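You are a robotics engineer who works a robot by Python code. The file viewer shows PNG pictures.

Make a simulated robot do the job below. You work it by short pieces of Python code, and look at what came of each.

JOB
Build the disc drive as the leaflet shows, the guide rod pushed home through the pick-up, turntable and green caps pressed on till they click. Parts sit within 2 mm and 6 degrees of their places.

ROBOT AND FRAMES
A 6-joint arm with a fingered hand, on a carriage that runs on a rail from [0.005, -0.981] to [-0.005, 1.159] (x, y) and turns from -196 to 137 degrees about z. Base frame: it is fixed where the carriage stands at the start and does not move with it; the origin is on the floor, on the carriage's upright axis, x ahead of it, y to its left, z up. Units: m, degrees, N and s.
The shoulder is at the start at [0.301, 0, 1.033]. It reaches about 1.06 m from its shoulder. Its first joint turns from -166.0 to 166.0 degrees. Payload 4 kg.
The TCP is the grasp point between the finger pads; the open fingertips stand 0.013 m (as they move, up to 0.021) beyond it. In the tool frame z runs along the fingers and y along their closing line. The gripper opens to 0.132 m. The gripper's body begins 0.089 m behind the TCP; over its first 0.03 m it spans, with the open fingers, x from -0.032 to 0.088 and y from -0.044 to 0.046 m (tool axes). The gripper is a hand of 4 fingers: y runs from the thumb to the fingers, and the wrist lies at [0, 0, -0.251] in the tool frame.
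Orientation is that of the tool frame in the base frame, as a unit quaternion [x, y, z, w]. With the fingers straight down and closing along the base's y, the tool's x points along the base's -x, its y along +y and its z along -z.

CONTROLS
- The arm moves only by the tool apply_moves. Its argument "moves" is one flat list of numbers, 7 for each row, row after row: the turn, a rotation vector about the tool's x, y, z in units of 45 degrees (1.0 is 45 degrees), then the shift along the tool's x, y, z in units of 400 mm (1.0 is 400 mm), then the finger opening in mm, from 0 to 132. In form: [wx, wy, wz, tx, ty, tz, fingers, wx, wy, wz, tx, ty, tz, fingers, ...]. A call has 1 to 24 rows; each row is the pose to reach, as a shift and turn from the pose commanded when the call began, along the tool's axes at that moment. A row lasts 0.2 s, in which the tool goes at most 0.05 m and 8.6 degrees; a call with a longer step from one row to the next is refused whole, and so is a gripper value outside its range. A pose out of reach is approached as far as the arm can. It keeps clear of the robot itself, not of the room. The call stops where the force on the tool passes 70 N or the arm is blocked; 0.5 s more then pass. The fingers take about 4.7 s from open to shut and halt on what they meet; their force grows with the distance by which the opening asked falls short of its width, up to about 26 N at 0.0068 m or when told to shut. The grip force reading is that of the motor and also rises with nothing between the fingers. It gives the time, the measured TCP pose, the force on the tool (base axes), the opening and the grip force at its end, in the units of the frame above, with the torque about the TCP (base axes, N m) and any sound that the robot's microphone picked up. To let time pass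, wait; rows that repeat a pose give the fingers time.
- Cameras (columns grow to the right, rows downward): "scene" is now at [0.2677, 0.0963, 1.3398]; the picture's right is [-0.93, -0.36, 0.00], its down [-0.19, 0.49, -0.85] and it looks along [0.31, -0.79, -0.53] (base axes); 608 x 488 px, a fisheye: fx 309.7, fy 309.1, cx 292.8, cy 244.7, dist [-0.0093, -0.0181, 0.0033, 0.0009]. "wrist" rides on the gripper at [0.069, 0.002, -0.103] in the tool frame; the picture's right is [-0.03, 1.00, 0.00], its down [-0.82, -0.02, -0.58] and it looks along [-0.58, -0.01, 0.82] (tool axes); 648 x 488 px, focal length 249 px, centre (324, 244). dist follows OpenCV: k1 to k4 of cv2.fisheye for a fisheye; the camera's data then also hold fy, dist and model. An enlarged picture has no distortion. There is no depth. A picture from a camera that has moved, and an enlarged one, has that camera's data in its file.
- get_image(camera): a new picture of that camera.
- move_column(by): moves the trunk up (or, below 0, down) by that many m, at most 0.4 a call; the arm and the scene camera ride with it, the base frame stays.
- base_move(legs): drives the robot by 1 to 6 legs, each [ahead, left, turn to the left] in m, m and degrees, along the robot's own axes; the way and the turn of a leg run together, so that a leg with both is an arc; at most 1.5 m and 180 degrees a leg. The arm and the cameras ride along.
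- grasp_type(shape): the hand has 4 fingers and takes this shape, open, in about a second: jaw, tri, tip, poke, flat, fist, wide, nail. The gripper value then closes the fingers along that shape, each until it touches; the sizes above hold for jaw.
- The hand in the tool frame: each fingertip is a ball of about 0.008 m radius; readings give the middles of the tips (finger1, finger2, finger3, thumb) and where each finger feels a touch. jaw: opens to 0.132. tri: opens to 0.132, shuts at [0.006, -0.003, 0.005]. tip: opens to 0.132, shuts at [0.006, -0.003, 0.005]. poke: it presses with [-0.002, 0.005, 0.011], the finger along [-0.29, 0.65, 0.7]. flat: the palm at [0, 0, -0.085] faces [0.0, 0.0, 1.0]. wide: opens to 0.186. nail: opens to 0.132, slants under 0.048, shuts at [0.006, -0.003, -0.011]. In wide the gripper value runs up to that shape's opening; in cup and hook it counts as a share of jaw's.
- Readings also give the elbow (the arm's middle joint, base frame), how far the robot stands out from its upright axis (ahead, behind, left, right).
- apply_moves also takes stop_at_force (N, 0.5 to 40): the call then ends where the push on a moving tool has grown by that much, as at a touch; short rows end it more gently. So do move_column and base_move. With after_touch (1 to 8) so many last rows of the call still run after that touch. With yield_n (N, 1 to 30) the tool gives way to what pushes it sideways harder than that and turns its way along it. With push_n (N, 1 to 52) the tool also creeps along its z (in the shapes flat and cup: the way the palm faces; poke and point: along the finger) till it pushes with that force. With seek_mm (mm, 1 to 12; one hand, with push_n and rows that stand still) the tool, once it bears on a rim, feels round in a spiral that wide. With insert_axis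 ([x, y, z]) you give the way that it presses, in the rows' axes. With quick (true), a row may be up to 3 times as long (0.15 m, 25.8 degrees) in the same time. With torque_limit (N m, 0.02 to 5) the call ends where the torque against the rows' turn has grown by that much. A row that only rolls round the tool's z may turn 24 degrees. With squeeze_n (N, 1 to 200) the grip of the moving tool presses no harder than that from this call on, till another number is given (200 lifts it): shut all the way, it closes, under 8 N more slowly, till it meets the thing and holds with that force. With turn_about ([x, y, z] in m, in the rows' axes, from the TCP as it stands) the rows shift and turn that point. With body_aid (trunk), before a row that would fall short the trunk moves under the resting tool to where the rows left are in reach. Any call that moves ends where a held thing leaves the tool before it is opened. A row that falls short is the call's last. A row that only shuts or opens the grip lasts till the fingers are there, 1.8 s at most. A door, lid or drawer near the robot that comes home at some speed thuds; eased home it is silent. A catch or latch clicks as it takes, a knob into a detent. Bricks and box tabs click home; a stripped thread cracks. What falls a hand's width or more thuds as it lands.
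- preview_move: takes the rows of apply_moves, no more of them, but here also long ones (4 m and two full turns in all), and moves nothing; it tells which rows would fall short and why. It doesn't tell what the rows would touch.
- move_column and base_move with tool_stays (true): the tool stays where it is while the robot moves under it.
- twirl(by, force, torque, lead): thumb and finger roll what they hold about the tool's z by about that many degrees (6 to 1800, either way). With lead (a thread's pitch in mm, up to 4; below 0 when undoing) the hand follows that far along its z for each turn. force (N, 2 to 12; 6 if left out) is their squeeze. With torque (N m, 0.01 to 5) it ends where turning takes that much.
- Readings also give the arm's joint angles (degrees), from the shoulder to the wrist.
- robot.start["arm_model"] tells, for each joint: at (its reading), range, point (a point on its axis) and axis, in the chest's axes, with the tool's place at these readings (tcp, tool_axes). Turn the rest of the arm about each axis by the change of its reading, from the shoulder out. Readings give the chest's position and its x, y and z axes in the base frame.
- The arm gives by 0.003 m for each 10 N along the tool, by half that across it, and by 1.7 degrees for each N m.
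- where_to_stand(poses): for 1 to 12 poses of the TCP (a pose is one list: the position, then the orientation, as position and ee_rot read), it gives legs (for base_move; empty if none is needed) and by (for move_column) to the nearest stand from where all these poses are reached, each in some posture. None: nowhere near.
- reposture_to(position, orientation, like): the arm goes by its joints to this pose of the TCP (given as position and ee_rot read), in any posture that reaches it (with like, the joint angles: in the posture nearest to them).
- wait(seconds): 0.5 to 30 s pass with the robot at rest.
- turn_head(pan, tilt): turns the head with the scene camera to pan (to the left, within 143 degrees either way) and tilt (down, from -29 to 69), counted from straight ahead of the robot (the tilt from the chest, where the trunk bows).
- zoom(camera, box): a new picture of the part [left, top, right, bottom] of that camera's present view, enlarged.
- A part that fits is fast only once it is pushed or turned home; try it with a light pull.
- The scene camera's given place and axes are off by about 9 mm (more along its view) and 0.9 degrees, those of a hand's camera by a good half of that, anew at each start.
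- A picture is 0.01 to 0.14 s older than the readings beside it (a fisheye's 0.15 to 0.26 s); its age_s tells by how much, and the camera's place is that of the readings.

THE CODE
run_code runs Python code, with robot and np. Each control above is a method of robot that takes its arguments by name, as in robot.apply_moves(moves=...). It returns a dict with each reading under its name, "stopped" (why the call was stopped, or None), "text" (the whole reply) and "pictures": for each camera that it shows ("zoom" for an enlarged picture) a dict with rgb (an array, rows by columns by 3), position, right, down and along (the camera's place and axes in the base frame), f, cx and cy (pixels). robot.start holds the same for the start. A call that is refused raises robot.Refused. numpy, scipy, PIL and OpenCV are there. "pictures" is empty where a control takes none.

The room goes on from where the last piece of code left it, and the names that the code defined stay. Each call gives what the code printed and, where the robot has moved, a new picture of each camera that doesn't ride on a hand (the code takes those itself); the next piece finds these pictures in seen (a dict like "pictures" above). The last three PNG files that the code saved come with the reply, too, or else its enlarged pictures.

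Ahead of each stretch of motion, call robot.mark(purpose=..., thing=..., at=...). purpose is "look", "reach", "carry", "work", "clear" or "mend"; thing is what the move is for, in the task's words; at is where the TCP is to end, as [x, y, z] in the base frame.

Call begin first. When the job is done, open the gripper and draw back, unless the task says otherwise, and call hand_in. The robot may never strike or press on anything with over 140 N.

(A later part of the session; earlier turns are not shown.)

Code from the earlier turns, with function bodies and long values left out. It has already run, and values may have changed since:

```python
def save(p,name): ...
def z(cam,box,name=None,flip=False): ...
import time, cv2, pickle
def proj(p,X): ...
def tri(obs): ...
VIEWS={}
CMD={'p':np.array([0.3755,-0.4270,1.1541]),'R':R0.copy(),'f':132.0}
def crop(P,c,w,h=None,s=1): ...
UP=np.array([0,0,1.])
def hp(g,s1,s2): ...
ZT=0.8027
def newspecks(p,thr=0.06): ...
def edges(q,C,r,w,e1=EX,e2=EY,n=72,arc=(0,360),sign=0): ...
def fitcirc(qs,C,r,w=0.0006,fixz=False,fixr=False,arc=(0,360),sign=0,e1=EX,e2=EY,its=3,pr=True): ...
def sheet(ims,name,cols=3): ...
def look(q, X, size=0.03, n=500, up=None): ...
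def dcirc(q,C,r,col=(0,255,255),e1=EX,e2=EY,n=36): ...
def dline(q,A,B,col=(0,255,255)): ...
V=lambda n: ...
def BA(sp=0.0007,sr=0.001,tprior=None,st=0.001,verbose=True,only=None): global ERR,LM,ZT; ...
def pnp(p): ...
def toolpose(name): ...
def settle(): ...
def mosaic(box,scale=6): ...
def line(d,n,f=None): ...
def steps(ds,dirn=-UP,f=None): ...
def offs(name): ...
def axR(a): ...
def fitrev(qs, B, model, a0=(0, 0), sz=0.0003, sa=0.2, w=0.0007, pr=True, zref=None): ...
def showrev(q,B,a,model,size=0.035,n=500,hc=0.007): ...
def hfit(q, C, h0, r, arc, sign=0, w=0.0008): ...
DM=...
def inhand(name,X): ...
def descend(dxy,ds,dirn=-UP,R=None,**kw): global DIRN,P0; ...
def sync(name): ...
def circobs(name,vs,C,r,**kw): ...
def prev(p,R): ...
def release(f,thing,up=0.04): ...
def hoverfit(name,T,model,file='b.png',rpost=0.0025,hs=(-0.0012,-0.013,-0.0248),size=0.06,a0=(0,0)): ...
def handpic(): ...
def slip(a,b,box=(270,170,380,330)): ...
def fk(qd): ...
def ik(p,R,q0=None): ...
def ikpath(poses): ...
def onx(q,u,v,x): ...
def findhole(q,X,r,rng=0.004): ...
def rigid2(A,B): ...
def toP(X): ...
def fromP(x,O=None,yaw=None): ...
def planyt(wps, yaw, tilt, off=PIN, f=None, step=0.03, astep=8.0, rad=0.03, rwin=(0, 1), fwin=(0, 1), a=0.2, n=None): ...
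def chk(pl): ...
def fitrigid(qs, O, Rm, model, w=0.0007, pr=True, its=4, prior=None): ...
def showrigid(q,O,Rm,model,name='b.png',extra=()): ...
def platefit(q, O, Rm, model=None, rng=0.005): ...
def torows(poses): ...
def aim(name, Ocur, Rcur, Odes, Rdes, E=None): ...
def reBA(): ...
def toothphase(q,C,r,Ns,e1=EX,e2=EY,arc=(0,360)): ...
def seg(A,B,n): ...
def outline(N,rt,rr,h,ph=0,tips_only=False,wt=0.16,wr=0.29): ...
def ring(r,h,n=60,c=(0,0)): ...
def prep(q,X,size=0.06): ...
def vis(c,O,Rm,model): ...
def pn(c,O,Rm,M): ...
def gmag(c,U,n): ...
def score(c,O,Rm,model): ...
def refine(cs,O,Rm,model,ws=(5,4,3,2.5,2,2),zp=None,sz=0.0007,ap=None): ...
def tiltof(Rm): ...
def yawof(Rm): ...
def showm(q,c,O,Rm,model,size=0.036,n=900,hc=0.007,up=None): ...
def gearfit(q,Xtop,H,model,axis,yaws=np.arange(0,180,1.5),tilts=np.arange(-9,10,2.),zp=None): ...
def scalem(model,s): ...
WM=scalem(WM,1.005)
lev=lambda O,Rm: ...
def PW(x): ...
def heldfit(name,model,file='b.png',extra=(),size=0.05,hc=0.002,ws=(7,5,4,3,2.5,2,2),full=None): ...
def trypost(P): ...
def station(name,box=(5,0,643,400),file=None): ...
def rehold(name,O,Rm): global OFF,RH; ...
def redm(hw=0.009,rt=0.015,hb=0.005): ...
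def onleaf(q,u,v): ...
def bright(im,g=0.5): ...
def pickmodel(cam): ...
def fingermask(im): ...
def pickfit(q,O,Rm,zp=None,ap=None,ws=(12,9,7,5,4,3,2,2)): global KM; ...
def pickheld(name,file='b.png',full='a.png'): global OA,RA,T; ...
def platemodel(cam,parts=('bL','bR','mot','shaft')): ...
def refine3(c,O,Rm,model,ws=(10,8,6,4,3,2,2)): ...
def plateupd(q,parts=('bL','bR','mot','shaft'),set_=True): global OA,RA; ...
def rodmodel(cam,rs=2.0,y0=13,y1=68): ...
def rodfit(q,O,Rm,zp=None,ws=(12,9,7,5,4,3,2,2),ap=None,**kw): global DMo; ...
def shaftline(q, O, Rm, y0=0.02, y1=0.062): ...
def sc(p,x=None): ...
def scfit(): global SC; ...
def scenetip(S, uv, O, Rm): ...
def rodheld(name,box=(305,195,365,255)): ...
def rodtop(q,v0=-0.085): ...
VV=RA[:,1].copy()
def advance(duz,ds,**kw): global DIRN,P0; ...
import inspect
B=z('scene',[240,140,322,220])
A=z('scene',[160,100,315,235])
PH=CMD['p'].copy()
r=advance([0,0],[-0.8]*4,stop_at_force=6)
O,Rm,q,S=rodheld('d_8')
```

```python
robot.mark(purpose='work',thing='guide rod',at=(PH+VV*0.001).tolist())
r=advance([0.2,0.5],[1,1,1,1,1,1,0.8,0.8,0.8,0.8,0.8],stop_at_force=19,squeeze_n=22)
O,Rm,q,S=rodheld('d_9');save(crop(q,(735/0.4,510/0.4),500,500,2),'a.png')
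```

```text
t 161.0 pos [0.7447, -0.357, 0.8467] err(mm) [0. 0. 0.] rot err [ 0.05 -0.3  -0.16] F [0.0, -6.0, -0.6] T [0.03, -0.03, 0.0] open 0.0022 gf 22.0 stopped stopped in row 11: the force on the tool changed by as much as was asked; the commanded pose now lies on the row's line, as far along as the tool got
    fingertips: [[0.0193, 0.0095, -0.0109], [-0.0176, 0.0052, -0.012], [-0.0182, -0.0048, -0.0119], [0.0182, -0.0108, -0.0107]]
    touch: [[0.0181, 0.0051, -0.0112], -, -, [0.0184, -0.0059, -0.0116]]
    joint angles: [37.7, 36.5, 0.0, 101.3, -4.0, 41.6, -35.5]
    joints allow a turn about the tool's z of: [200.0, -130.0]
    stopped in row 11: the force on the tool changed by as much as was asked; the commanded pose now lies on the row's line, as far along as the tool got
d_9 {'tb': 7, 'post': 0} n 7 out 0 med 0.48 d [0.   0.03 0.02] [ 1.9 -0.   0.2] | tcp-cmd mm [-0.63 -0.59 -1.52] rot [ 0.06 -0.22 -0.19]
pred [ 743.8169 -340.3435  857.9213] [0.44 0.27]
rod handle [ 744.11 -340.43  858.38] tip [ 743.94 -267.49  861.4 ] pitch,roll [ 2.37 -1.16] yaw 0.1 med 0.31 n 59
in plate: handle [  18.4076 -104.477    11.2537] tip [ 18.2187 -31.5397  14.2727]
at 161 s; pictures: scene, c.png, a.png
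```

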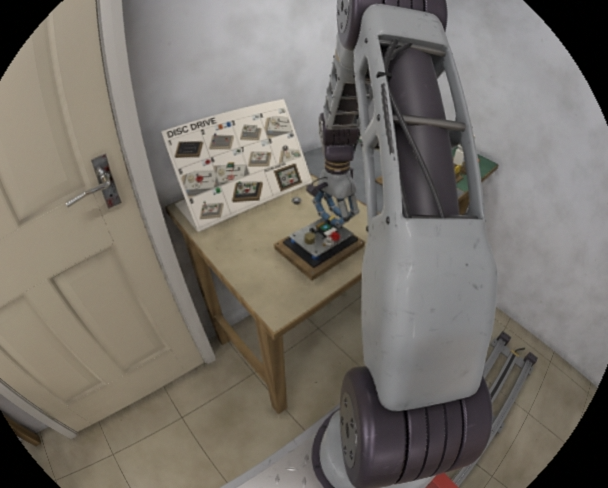

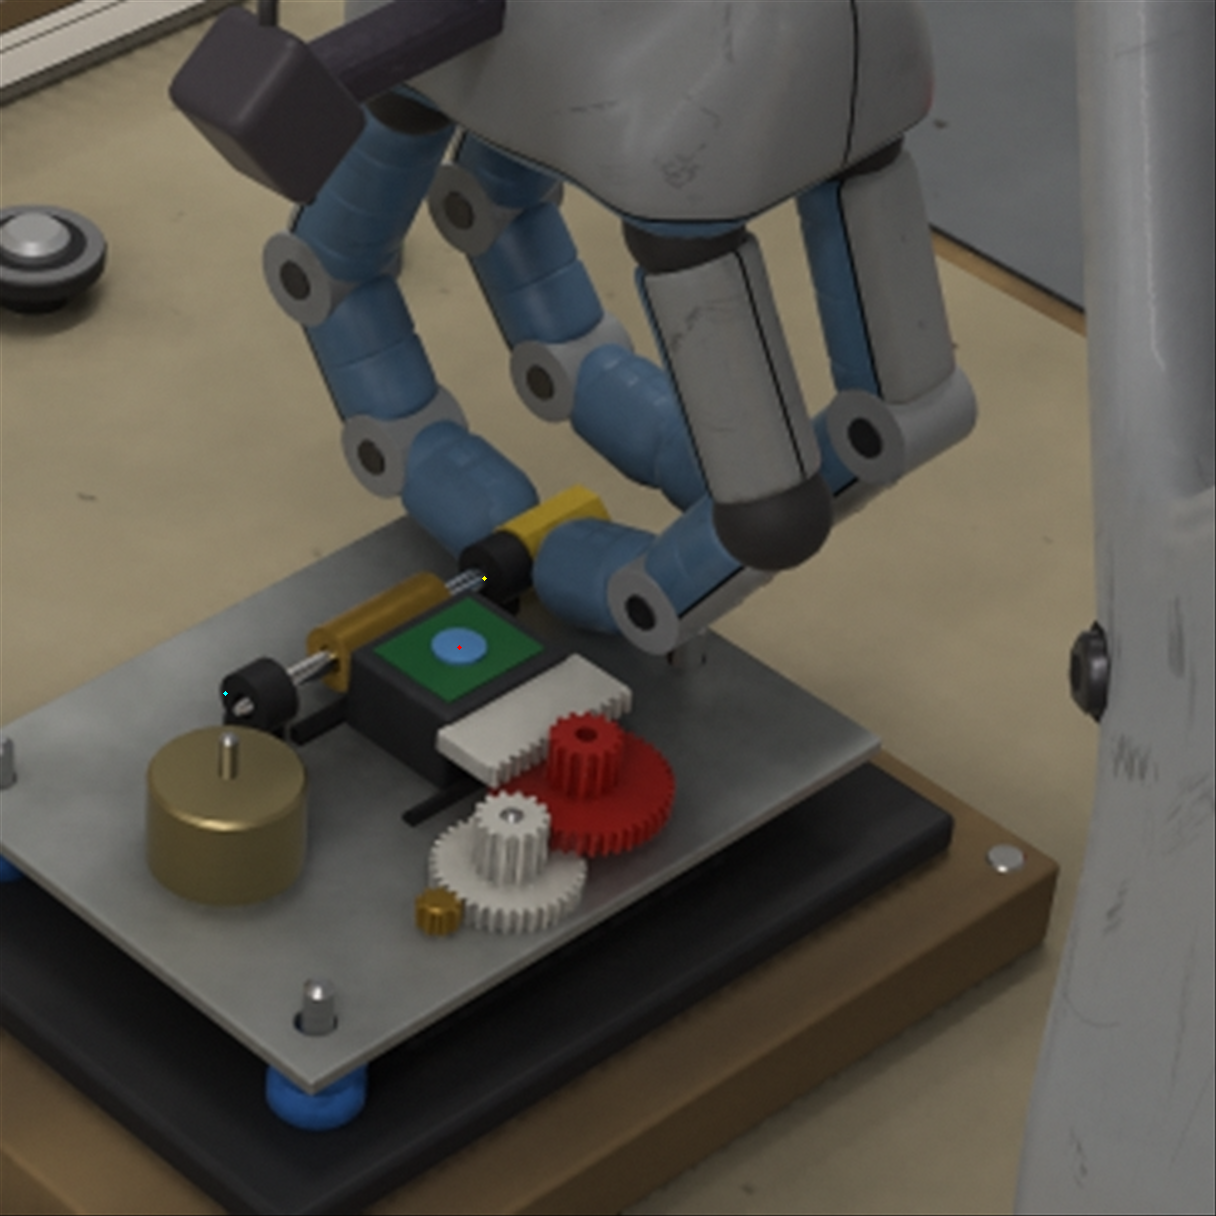

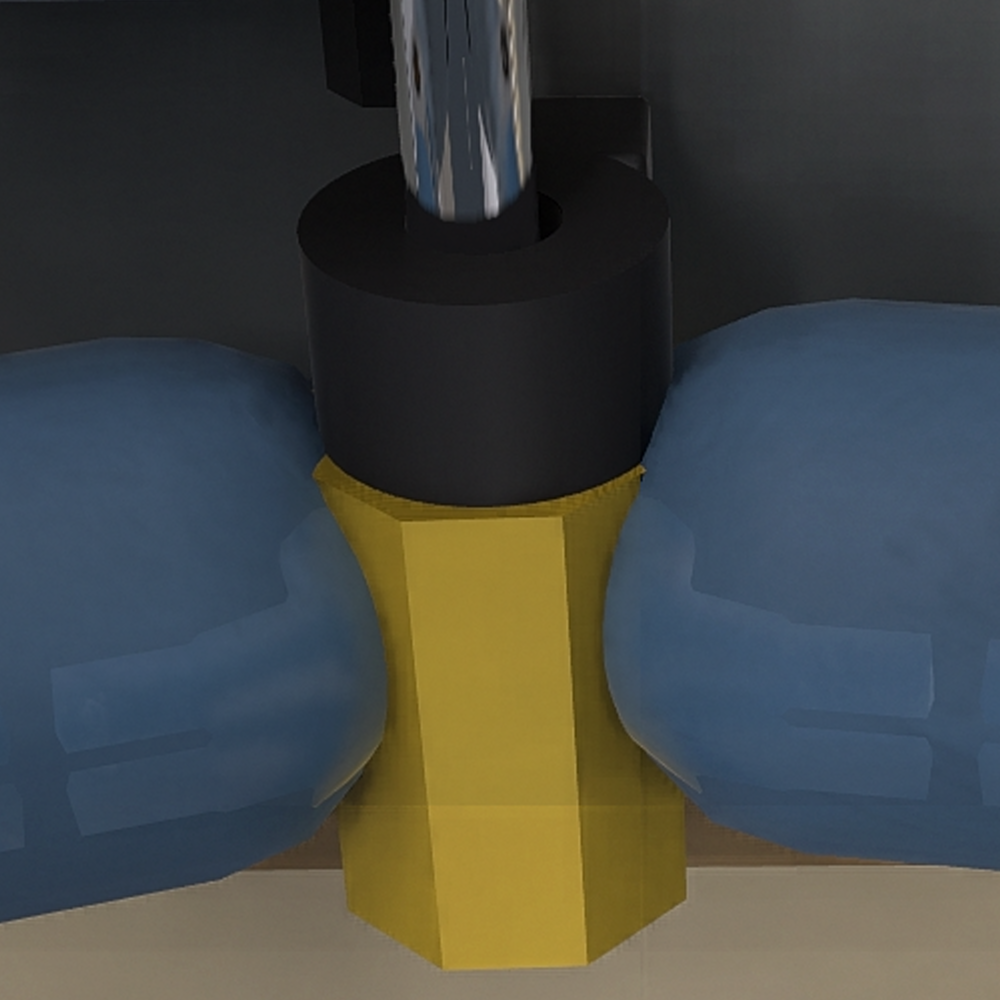

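```python
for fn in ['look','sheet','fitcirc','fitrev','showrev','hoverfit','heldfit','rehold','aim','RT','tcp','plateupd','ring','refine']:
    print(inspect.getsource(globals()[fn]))
print(list(VIEWS.keys()))
print(DM,WM)
```

```text
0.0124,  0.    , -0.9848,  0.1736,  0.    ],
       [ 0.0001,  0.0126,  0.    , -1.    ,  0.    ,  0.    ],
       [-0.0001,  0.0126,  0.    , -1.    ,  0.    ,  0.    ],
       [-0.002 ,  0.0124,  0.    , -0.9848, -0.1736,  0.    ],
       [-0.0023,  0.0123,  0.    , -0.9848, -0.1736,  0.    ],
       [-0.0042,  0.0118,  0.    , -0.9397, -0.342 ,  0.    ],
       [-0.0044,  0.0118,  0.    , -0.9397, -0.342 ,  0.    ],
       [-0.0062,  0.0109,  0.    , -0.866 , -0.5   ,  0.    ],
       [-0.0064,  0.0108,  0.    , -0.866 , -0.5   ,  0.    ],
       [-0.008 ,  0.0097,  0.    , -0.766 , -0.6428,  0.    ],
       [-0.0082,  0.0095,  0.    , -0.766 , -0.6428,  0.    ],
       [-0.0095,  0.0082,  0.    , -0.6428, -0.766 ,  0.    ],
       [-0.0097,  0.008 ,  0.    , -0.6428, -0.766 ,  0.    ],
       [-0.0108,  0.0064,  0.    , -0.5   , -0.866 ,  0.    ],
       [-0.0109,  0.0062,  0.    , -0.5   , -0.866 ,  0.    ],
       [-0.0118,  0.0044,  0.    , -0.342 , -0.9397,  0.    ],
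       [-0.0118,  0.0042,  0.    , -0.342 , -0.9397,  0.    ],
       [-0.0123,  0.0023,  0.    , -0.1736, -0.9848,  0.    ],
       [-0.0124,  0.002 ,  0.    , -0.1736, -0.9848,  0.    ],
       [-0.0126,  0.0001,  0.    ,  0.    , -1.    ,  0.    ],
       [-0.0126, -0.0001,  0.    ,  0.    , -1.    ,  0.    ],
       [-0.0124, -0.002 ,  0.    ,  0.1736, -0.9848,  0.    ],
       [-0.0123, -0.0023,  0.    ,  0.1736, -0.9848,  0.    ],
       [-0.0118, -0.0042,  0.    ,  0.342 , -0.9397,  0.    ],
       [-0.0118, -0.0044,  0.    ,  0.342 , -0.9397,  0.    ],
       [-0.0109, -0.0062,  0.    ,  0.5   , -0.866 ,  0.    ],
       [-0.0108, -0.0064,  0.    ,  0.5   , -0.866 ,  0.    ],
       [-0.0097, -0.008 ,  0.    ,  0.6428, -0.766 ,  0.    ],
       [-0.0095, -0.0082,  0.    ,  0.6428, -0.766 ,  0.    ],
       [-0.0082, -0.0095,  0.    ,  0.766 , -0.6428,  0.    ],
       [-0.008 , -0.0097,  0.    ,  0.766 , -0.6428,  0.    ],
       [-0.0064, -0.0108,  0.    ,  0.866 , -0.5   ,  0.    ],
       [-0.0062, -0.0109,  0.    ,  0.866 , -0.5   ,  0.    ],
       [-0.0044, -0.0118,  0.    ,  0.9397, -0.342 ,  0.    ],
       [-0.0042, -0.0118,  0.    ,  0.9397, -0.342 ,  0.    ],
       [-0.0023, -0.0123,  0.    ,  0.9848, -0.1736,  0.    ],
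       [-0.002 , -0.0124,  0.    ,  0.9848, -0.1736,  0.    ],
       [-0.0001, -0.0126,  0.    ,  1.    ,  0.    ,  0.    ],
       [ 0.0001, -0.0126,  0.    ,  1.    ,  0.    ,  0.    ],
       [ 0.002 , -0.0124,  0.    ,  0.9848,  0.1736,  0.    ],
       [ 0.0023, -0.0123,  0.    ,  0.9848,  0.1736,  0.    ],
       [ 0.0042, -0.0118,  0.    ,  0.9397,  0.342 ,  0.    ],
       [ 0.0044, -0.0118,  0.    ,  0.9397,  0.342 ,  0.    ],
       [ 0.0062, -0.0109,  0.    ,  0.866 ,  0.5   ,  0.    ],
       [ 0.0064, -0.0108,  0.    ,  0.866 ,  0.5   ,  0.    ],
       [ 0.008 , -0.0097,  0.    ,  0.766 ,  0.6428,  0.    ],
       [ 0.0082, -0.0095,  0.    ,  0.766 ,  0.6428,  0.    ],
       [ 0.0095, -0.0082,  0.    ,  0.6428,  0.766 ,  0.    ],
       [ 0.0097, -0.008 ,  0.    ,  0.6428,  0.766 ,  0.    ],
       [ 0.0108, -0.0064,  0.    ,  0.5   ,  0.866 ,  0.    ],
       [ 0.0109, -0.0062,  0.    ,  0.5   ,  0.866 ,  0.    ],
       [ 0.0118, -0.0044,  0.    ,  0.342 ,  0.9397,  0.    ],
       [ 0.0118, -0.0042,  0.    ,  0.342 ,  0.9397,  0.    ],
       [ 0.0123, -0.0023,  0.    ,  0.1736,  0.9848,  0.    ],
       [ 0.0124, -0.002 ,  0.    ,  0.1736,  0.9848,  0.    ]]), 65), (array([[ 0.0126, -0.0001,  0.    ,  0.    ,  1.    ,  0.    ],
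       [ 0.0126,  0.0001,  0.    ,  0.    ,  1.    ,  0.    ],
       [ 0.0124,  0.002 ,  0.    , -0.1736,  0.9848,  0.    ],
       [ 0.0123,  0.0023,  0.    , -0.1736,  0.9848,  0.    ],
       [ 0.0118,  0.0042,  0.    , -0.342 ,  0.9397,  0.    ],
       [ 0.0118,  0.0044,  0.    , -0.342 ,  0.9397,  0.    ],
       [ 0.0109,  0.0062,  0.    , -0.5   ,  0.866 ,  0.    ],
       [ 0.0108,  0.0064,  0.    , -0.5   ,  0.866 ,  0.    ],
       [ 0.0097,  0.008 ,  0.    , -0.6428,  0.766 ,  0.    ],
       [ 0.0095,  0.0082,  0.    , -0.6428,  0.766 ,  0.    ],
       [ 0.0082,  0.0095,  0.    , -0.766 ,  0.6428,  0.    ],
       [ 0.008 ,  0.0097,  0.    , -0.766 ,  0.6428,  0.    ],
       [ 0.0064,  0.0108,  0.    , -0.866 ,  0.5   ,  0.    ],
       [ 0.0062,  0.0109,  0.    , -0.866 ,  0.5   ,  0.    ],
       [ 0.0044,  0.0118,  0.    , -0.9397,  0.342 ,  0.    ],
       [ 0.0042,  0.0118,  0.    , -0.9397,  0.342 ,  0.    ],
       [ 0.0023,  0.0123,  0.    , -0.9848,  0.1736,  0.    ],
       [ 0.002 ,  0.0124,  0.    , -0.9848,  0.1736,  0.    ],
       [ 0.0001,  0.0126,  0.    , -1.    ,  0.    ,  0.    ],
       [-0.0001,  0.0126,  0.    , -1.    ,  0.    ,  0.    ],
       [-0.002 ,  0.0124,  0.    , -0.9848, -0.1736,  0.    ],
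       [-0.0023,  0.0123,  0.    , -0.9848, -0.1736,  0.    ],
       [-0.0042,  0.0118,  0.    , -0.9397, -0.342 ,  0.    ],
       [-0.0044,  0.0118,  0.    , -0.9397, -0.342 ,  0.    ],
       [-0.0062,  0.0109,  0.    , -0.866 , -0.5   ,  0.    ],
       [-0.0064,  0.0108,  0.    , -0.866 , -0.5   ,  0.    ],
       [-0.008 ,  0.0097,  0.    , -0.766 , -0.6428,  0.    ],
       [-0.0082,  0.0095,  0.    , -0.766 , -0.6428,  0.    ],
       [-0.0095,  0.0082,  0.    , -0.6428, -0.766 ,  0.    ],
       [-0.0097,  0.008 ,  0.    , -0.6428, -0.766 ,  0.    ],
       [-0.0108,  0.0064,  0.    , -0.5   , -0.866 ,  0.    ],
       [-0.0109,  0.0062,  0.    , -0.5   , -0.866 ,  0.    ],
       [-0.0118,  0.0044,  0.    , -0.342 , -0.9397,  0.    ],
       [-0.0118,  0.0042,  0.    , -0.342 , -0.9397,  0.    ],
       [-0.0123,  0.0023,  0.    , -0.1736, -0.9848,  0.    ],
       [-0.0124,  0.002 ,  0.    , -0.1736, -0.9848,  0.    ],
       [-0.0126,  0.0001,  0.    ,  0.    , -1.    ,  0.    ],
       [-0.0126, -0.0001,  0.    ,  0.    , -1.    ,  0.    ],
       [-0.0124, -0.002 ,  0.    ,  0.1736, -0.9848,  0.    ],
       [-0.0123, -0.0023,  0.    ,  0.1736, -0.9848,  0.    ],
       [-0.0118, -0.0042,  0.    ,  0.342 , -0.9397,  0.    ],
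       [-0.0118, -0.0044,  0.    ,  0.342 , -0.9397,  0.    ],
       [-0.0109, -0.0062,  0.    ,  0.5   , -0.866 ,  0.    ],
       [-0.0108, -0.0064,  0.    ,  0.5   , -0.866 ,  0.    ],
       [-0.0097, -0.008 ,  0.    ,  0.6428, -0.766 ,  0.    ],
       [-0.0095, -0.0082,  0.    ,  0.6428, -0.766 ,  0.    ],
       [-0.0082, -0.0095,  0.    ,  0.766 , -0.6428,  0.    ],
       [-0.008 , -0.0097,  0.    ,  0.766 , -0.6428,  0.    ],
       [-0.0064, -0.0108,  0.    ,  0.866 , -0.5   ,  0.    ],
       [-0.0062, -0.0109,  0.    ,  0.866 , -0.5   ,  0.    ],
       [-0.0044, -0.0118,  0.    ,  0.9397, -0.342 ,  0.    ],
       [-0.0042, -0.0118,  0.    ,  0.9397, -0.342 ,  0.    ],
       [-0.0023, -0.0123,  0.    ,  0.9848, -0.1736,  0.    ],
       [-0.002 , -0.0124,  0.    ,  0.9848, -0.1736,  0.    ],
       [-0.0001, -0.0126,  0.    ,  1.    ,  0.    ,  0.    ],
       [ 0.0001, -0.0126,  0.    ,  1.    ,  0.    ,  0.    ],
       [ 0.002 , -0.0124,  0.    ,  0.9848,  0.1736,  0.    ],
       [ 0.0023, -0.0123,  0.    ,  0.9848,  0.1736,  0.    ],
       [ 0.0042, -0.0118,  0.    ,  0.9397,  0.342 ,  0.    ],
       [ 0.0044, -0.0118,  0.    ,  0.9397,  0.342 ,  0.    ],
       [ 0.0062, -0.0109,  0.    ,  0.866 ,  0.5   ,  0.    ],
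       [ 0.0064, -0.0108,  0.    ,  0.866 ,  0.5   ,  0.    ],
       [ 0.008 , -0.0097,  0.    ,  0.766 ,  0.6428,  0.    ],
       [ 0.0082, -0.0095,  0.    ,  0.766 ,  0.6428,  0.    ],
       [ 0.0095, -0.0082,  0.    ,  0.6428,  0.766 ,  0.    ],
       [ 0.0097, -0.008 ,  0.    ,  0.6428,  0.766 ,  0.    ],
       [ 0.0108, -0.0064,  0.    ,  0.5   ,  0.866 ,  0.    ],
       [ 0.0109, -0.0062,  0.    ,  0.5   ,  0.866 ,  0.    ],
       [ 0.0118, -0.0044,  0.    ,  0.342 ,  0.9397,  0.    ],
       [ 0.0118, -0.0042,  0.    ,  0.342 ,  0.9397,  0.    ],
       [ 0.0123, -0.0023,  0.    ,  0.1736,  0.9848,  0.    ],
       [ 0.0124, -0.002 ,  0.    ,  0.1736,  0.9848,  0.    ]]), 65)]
at 161 s; pictures: none, as the robot has not moved
```

```python
def seeing(X,marg=60):
    out=[]
    for n in VIEWS:
        if VIEWS[n]['rgb'].shape[1]<3000: continue
        try: q=V(n)
        except Exception as e: continue
        if (X-q['position'])@q['along']<0.02: continue
        u=proj(q,X);h,w=q['rgb'].shape[:2]
        if marg<u[0]<w-marg and marg<u[1]<h-marg: out.append(n)
    return out
def lab(l,t):
    im=np.ascontiguousarray(l['rgb']);cv2.putText(im,t,(5,18),0,0.55,(255,255,0),1,cv2.LINE_AA);return im
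TT=np.array([0.917,-0.375,ZT+0.008])
ns=seeing(TT);print(ns)
sheet([lab(look(V(n),TT,0.05,240,UP),n) for n in ns],'a.png',8)
```

```text
['way1_6', 'way2_6', 'or_h6', 'or_g0', 'or_t', 'or_g', 'or_p', 'or_s', 'b1_h', 'b1_g', 'b1_p', 'b1_s', 'b2_h', 'b2_g', 'b2_p', 'b2_p2', 'b2_s', 'pl_p', 'pl_p2', 'pl_s', 'w_h', 'w_g0', 'w_g', 'w_p', 'w_p2', 'w_s', 'r_p', 'r_p2', 'r_s', 'd_5', 'd_6', 'd_7', 'd_8', 'd_9']
at 161 s; pictures: a.png
```

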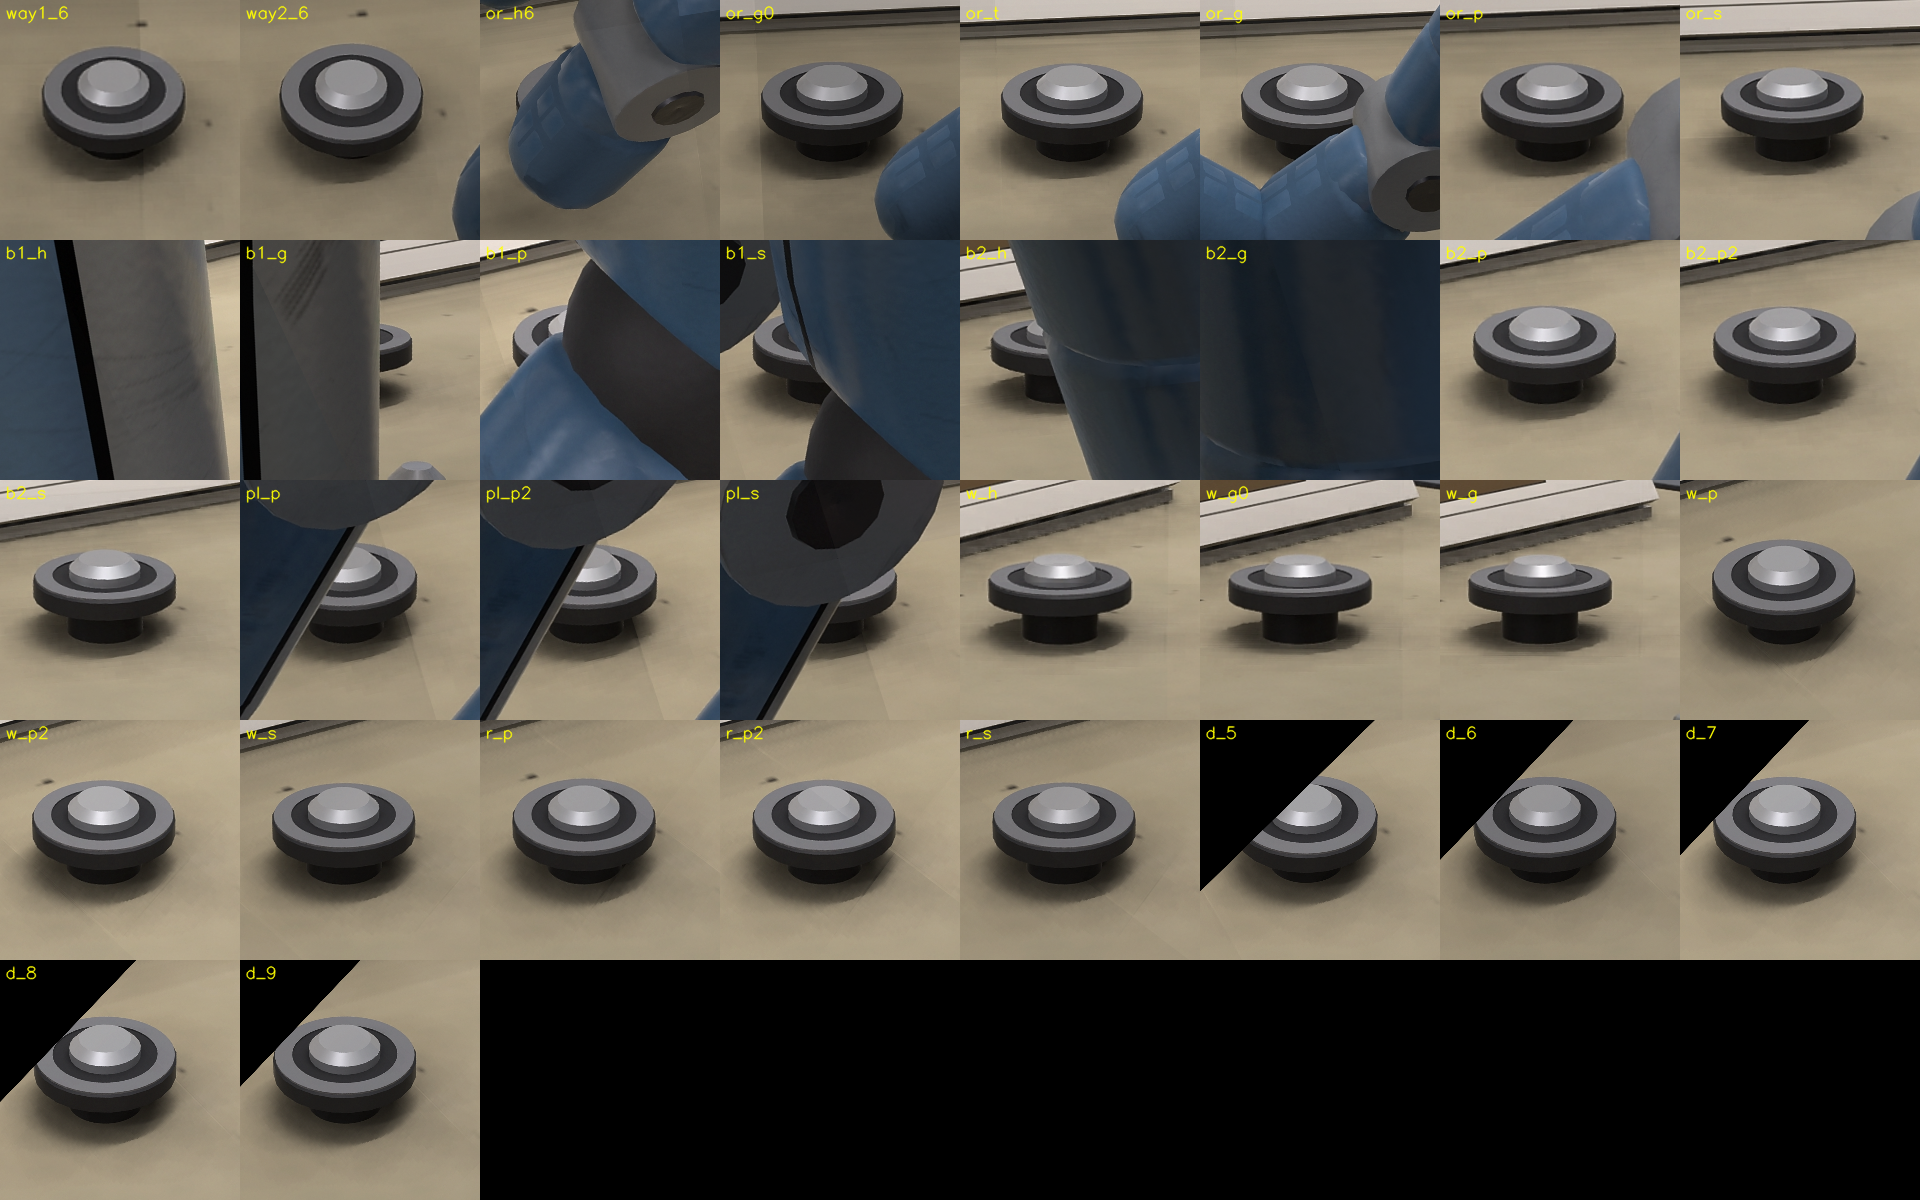

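```python
good=['way1_6','way2_6','or_g0','or_t','or_p','or_s','b2_p','b2_s','w_h','w_g','w_p','w_s','r_p','r_s']
qs=[V(n) for n in good]
obs=[(look(V(n),TT,0.05,240,UP),u,v) for n,u,v in [('way2_6',111,77),('or_t',112,76),('b2_s',104,77),('w_g',100,79),('w_p',103,76),('d_9',104,75)]]
Xt,e=tri(obs);print(Xt,(Xt[2]-ZT)*1e3)
def arcs(qs,C,a): 
    return [tuple(np.degrees(np.arctan2(*(q['position']-C)[[1,0]]))+np.array(a)) for q in qs]
c0=np.r_[Xt[:2],ZT]
Ci,ri=fitcirc(qs,c0+UP*0.0118,0.011,w=0.001,sign=1,arc=arcs(qs,c0,(-100,100)),its=4);print((Ci[2]-ZT)*1e3)
c0=np.r_[Ci[:2],ZT]
ims=[]
for n in ['way2_6','or_s','w_g']:
    l=look(V(n),c0+UP*0.008,0.036,640,UP)
    for rr,h in [(ri,Ci[2]-ZT),(0.0145,Ci[2]-ZT),(0.015,0.007),(0.015,0.011),(0.008,0),(0.0075,0.013),(0.005,0.0155)]: dcirc(l,c0+UP*h,rr,n=24)
    ims.append(l['rgb'])
sheet(ims,'a.png')
```

```text
[ 0.9217 -0.374   0.8202] 16.195488467388053
circle [ 0.9217 -0.3739  0.8165] r mm 10.93 med px 0.14
12.400585747226355
at 161 s; pictures: a.png
```

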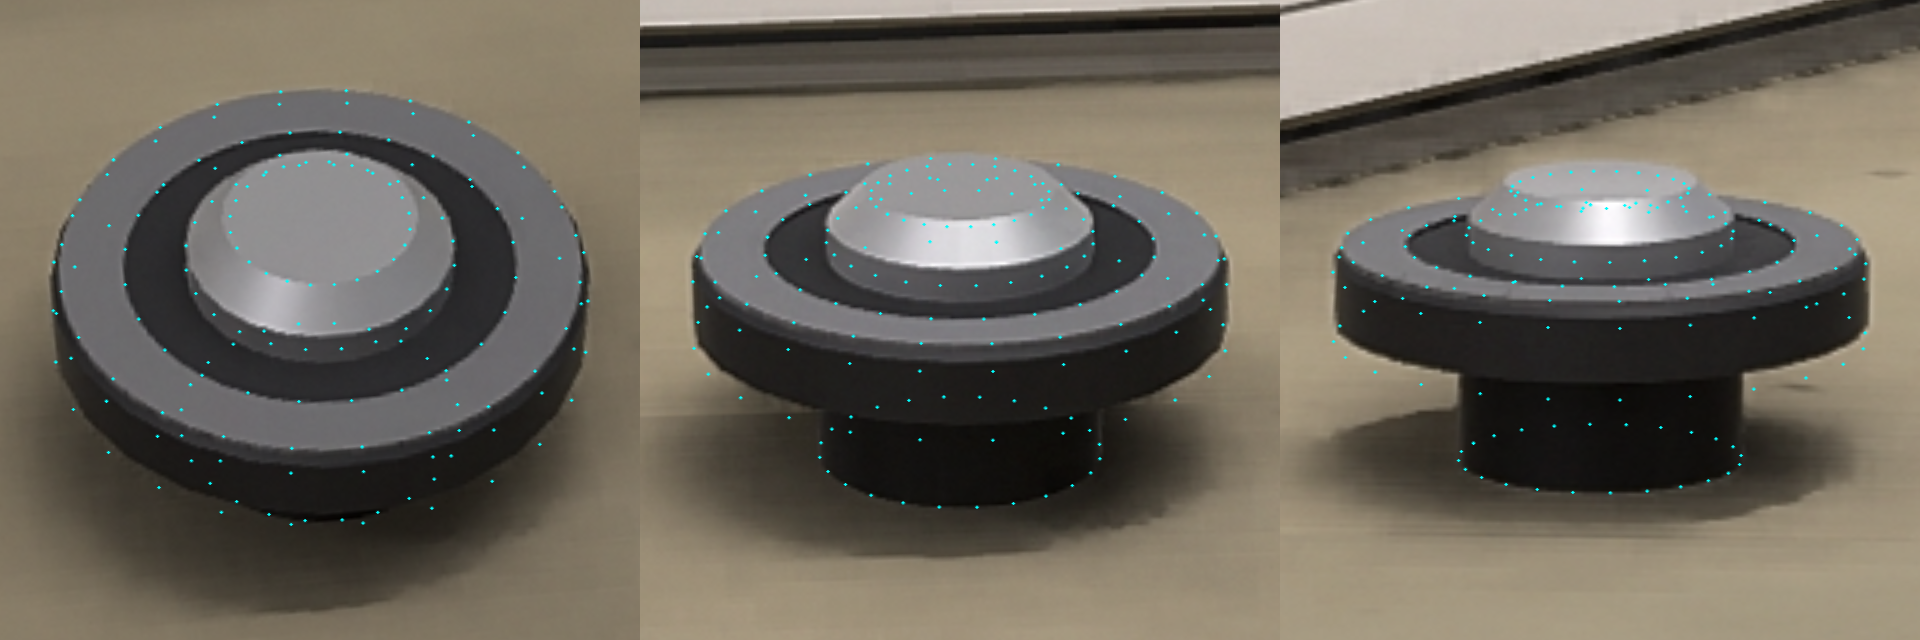

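```python
TTB=c0.copy()
for nm,rr,h,a,sg in [('ring out',0.0145,0.0124,(-80,80),-1),('cone base',0.0075,0.014,(-60,60),0),('cone top',0.0055,0.016,(130,230),0),('hub',0.008,0,(-60,60),1),('disc bot',0.015,0.008,(45,75),1)]:
    qq=qs[2:] if nm=='hub' else qs
    C_,r_=fitcirc(qq,c0+UP*h,rr,w=0.0005,sign=sg,arc=arcs(qq,c0,a),fixz=True,pr=False);print(nm,((C_-c0)*1e3).round(2),round(r_*1e3,2))
CAP=[np.array([0.615,-0.483,ZT]),np.array([0.882,-0.433,ZT]),np.array([0.940,-0.527,ZT])]
for k,c in enumerate(CAP):
    ns=seeing(c+UP*0.006);print(ns)
    sheet([lab(look(V(n),c+UP*0.006,0.05,190,UP),n) for n in ns],'abc'[k]+'.png',10)
```

```text
ring out [ 0.01  0.   12.4 ] 14.56
cone base [-0.07  0.02 14.  ] 7.39
cone top [-0.05  0.01 16.  ] 5.46
hub [-0.05  0.01  0.  ] 8.01
disc bot [-0.01  0.12  8.  ] 15.07
['way1_6', 'pl_h', 'pl_g0', 'pl_g', 'pl_l', 'w_h', 'w_g0', 'w_g', 'w_p', 'w_p2', 'w_s', 'r_h', 'r_g0', 'r_g', 'r_l', 'r_p', 'r_p2', 'r_s', 'k_h', 'k_g0', 'k_g', 'k_p', 'k_p2', 'k_s', 'd_p', 'd_p2', 'd_4', 'd_5', 'd_6', 'd_7', 'd_8', 'd_9']
['way1_6', 'way2_6', 'or_h6', 'or_g0', 'or_t', 'or_g', 'or_p', 'or_s', 'b1_h', 'b1_p', 'b1_s', 'b2_h', 'b2_g', 'b2_p', 'b2_p2', 'b2_s', 'pl_p', 'pl_p2', 'pl_s', 'w_h', 'w_g0', 'w_g', 'w_p', 'w_p2', 'w_s', 'r_p', 'r_p2', 'r_s', 'd_h', 'd_g0', 'd_g', 'd_n', 'd_t', 'd_g2', 'd_l', 'd_p', 'd_p2', 'd_4', 'd_5', 'd_6', 'd_7', 'd_8', 'd_9']
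['way1_6', 'way2_6', 'or_h6', 'or_g0', 'or_t', 'or_g', 'or_p', 'or_s', 'b1_p', 'b1_s', 'b2_h', 'b2_g', 'b2_p', 'b2_p2', 'b2_s', 'pl_p', 'pl_p2', 'pl_s', 'w_h', 'w_g0', 'w_g', 'w_p', 'w_p2', 'w_s', 'r_p', 'r_p2', 'r_s', 'd_h', 'd_g0', 'd_g', 'd_n', 'd_t', 'd_g2', 'd_l', 'd_p', 'd_p2', 'd_4', 'd_5', 'd_6', 'd_7', 'd_8', 'd_9']
at 161 s; pictures: a.png, b.png, c.png
```

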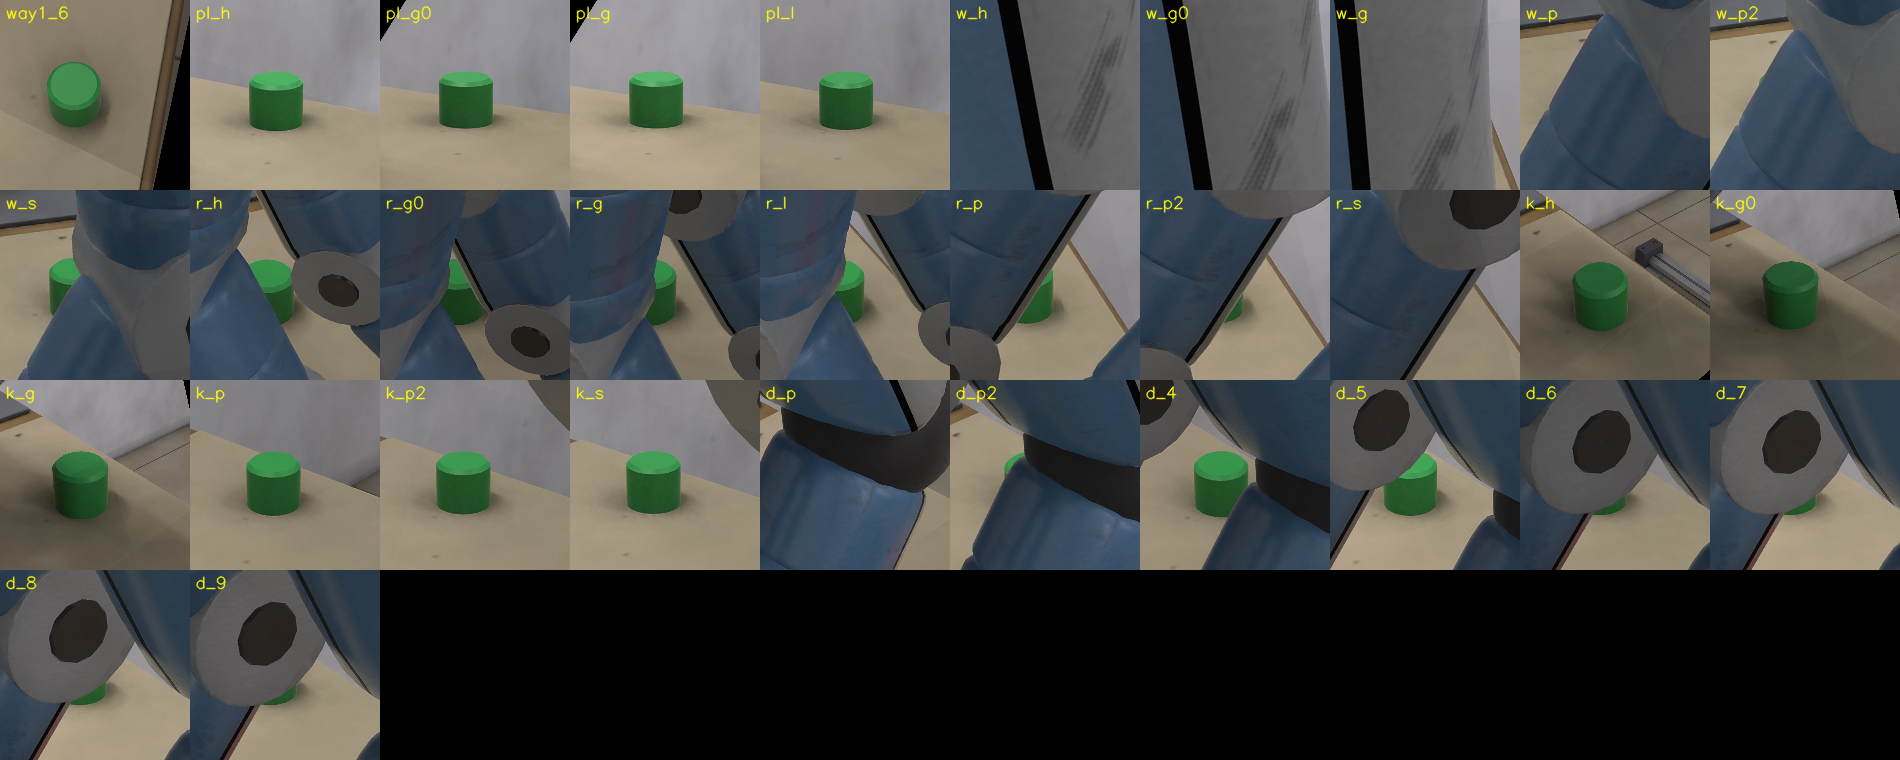

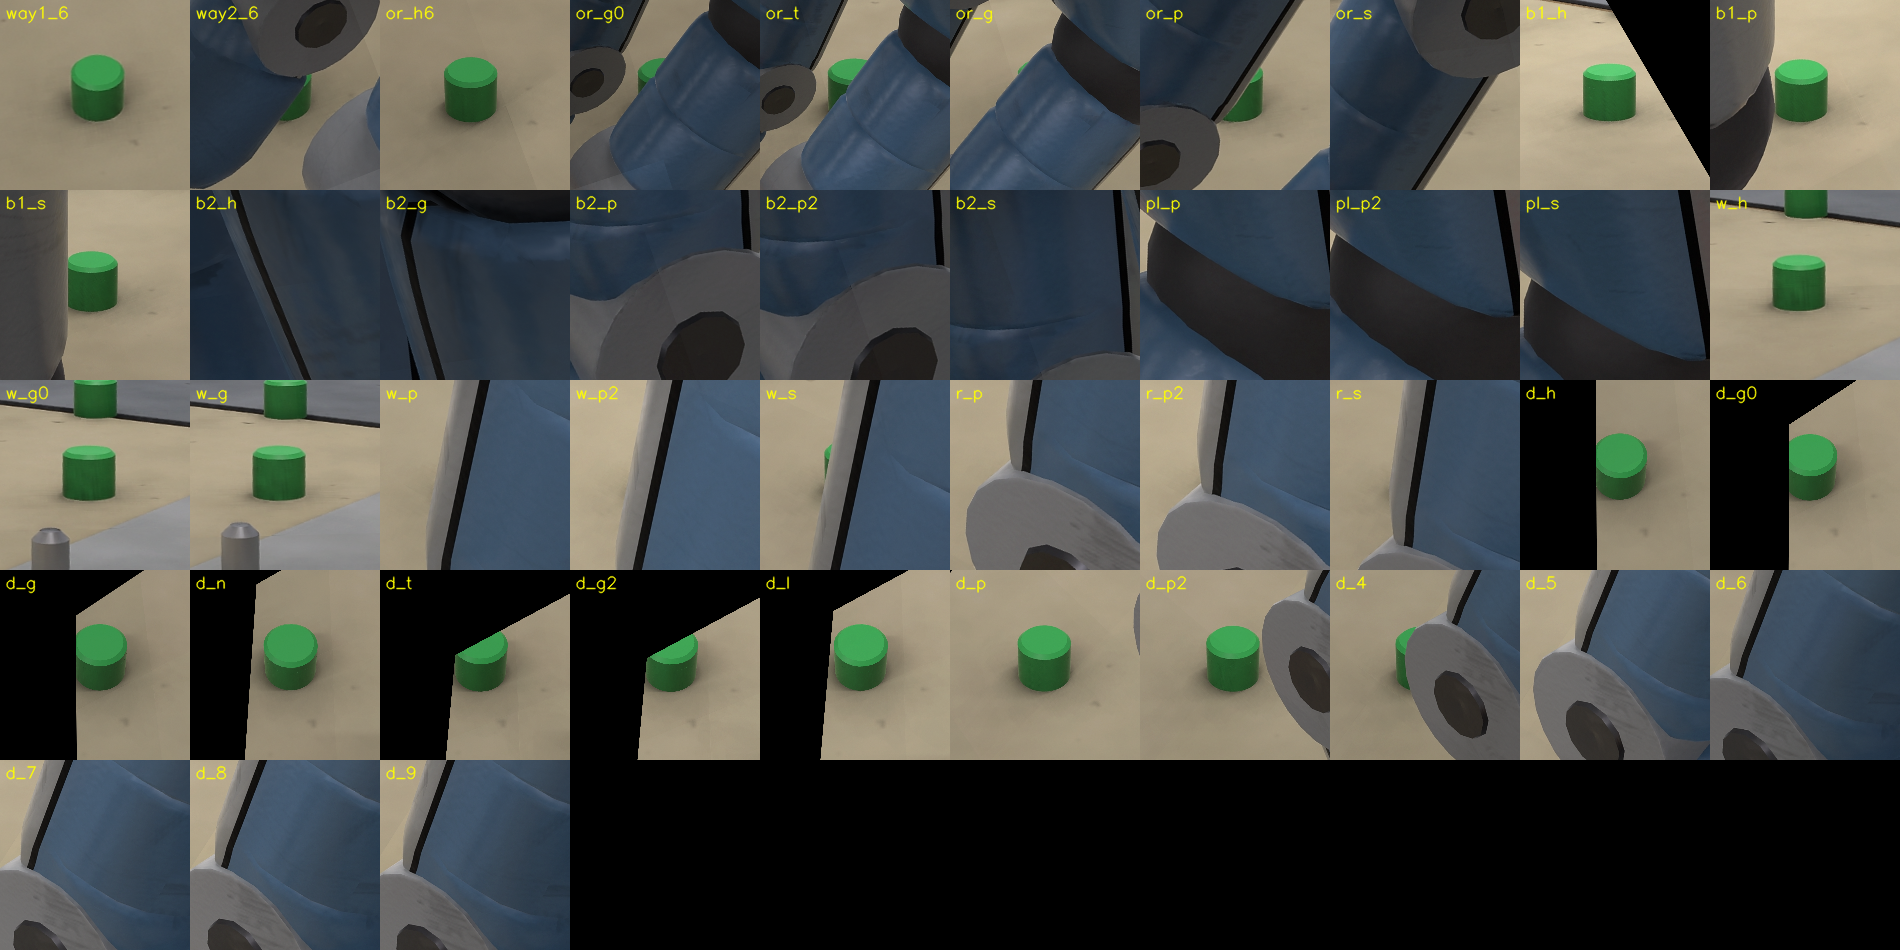

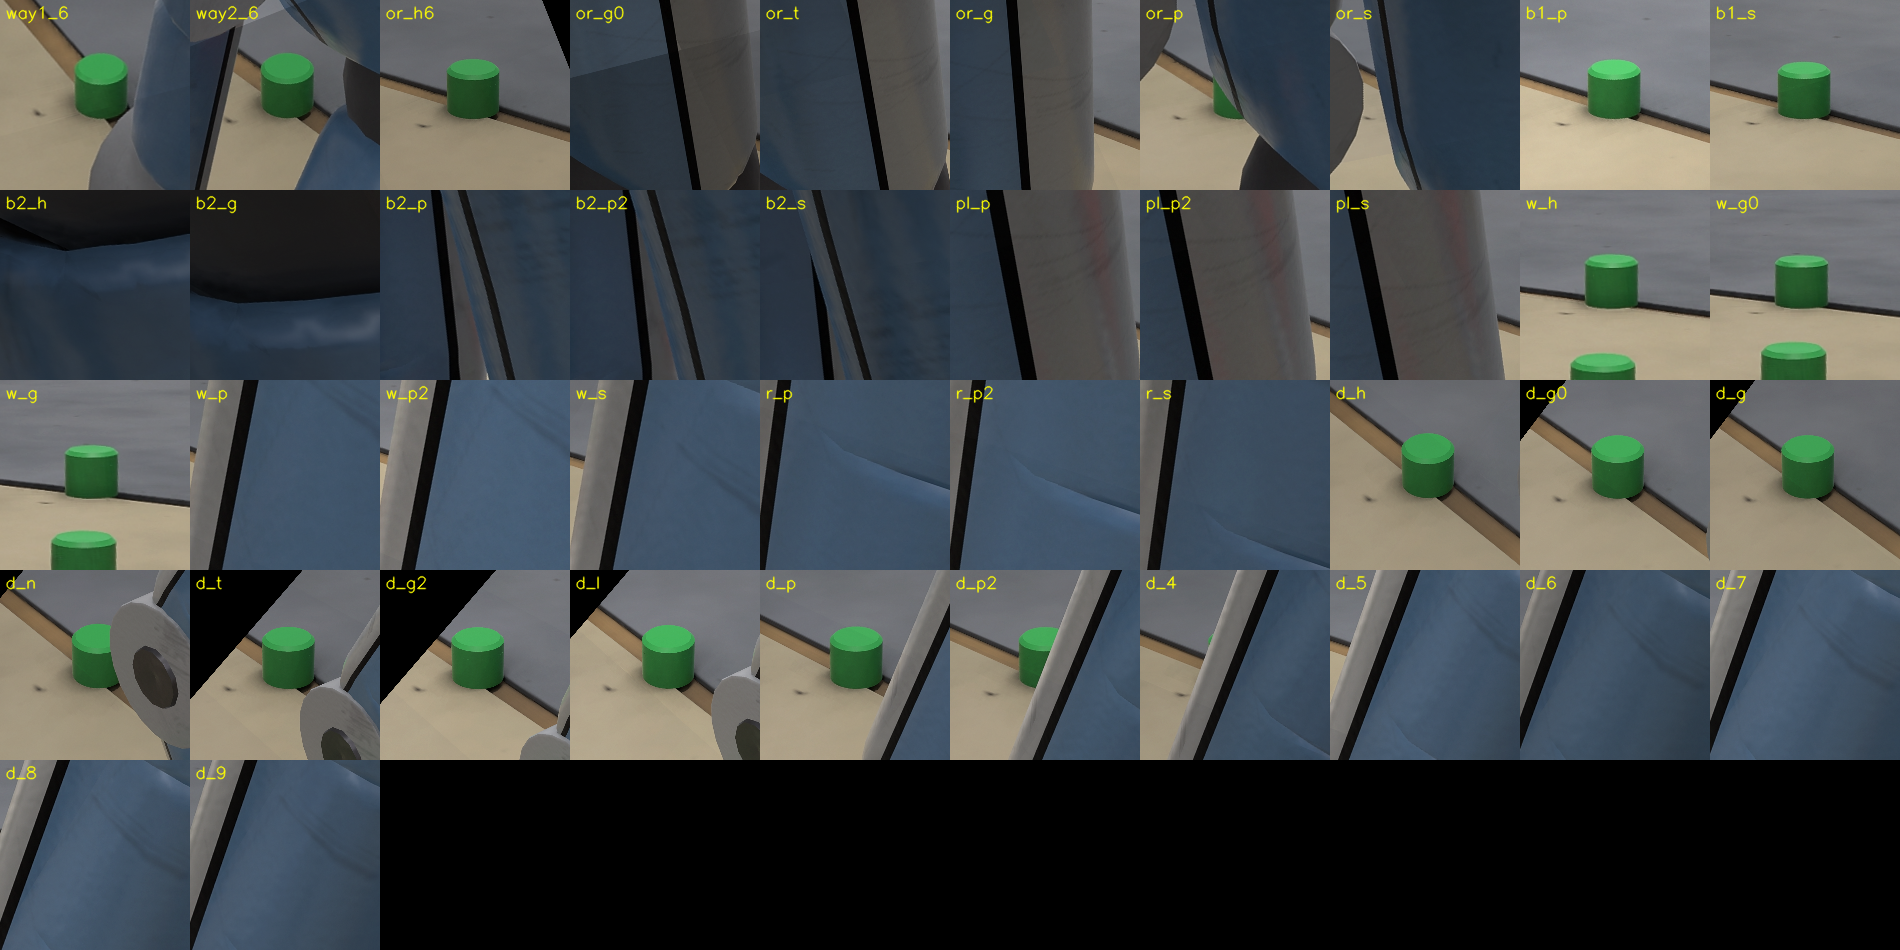

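```python
CV=[['way1_6','pl_h','pl_g','k_h','k_g0','k_p','k_s'],['way1_6','or_h6','b1_h','w_h','w_g','d_n','d_l','d_p'],['way2_6','or_h6','b1_p','b1_s','w_h','d_h','d_g','d_t','d_l']]
def greencen(q,c):
    l=look(q,c+UP*0.006,0.04,200,UP);im=l['rgb'].astype(int);m=((im[...,1]-im[...,0]>15)&(im[...,1]-im[...,2]>15)).astype(np.uint8)
    n,L,st,ce=cv2.connectedComponentsWithStats(m);k=1+np.argmin(np.linalg.norm(ce[1:]-100,axis=1)+1000*(st[1:,4]<300));return (l,ce[k][0],ce[k][1])
ims=[]
for k in range(3):
    qs=[V(n) for n in CV[k]];X,e=tri([greencen(q,CAP[k]) for q in qs]);c0=np.r_[X[:2],ZT];print(X,np.round(np.array(e)*1e3,2))
    Cs,rs=fitcirc(qs,c0+UP*0.011,0.007,w=0.0007,sign=-1,arc=arcs(qs,c0,(-85,85)),its=4);print('  shoulder h',(Cs[2]-ZT)*1e3)
    Cb,rb=fitcirc(qs,c0,0.007,w=0.0007,sign=0,arc=arcs(qs,c0,(-85,85)),its=4);print('  bottom h',(Cb[2]-ZT)*1e3)
    CAP[k]=np.r_[(Cs[:2]+Cb[:2])/2,ZT]
    for n in (CV[k][0],CV[k][-3]):
        l=look(V(n),CAP[k]+UP*0.006,0.026,500,UP)
        for rr,h in [(0.007,0),(0.007,0.011),(0.006,0.012)]: dcirc(l,CAP[k]+UP*h,rr,(255,255,0),n=24)
        ims.append(l['rgb'])
sheet(ims,'a.png',3);print(CAP)
```

```text
[ 0.6204 -0.4822  0.8099] [0.15 0.08 0.09 0.09 0.31 0.09 0.07]
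circle [ 0.6205 -0.4822  0.8151] r mm 6.89 med px 0.32
  shoulder h 11.077919216504473
circle [ 0.6204 -0.4823  0.8042] r mm 7.00 med px 0.19
  bottom h 0.11138084080730692
[ 0.8848 -0.4344  0.8099] [0.02 0.12 0.06 0.09 0.08 0.06 0.06 0.14]
circle [ 0.8848 -0.4345  0.8151] r mm 7.03 med px 0.21
  shoulder h 11.068327006430344
circle [ 0.8848 -0.4345  0.8041] r mm 7.03 med px 0.14
  bottom h 0.06325226058367939
[ 0.943  -0.5302  0.8101] [0.06 0.03 0.02 0.05 0.15 0.02 0.04 0.08 0.09]
circle [ 0.9433 -0.5304  0.8151] r mm 6.98 med px 0.19
  shoulder h 11.069672696083721
circle [ 0.9433 -0.5305  0.8041] r mm 7.02 med px 0.17
  bottom h 0.05613320378416997
[array([ 0.6205, -0.4822,  0.804 ]), array([ 0.8848, -0.4345,  0.804 ]), array([ 0.9433, -0.5304,  0.804 ])]
at 161 s; pictures: a.png
```

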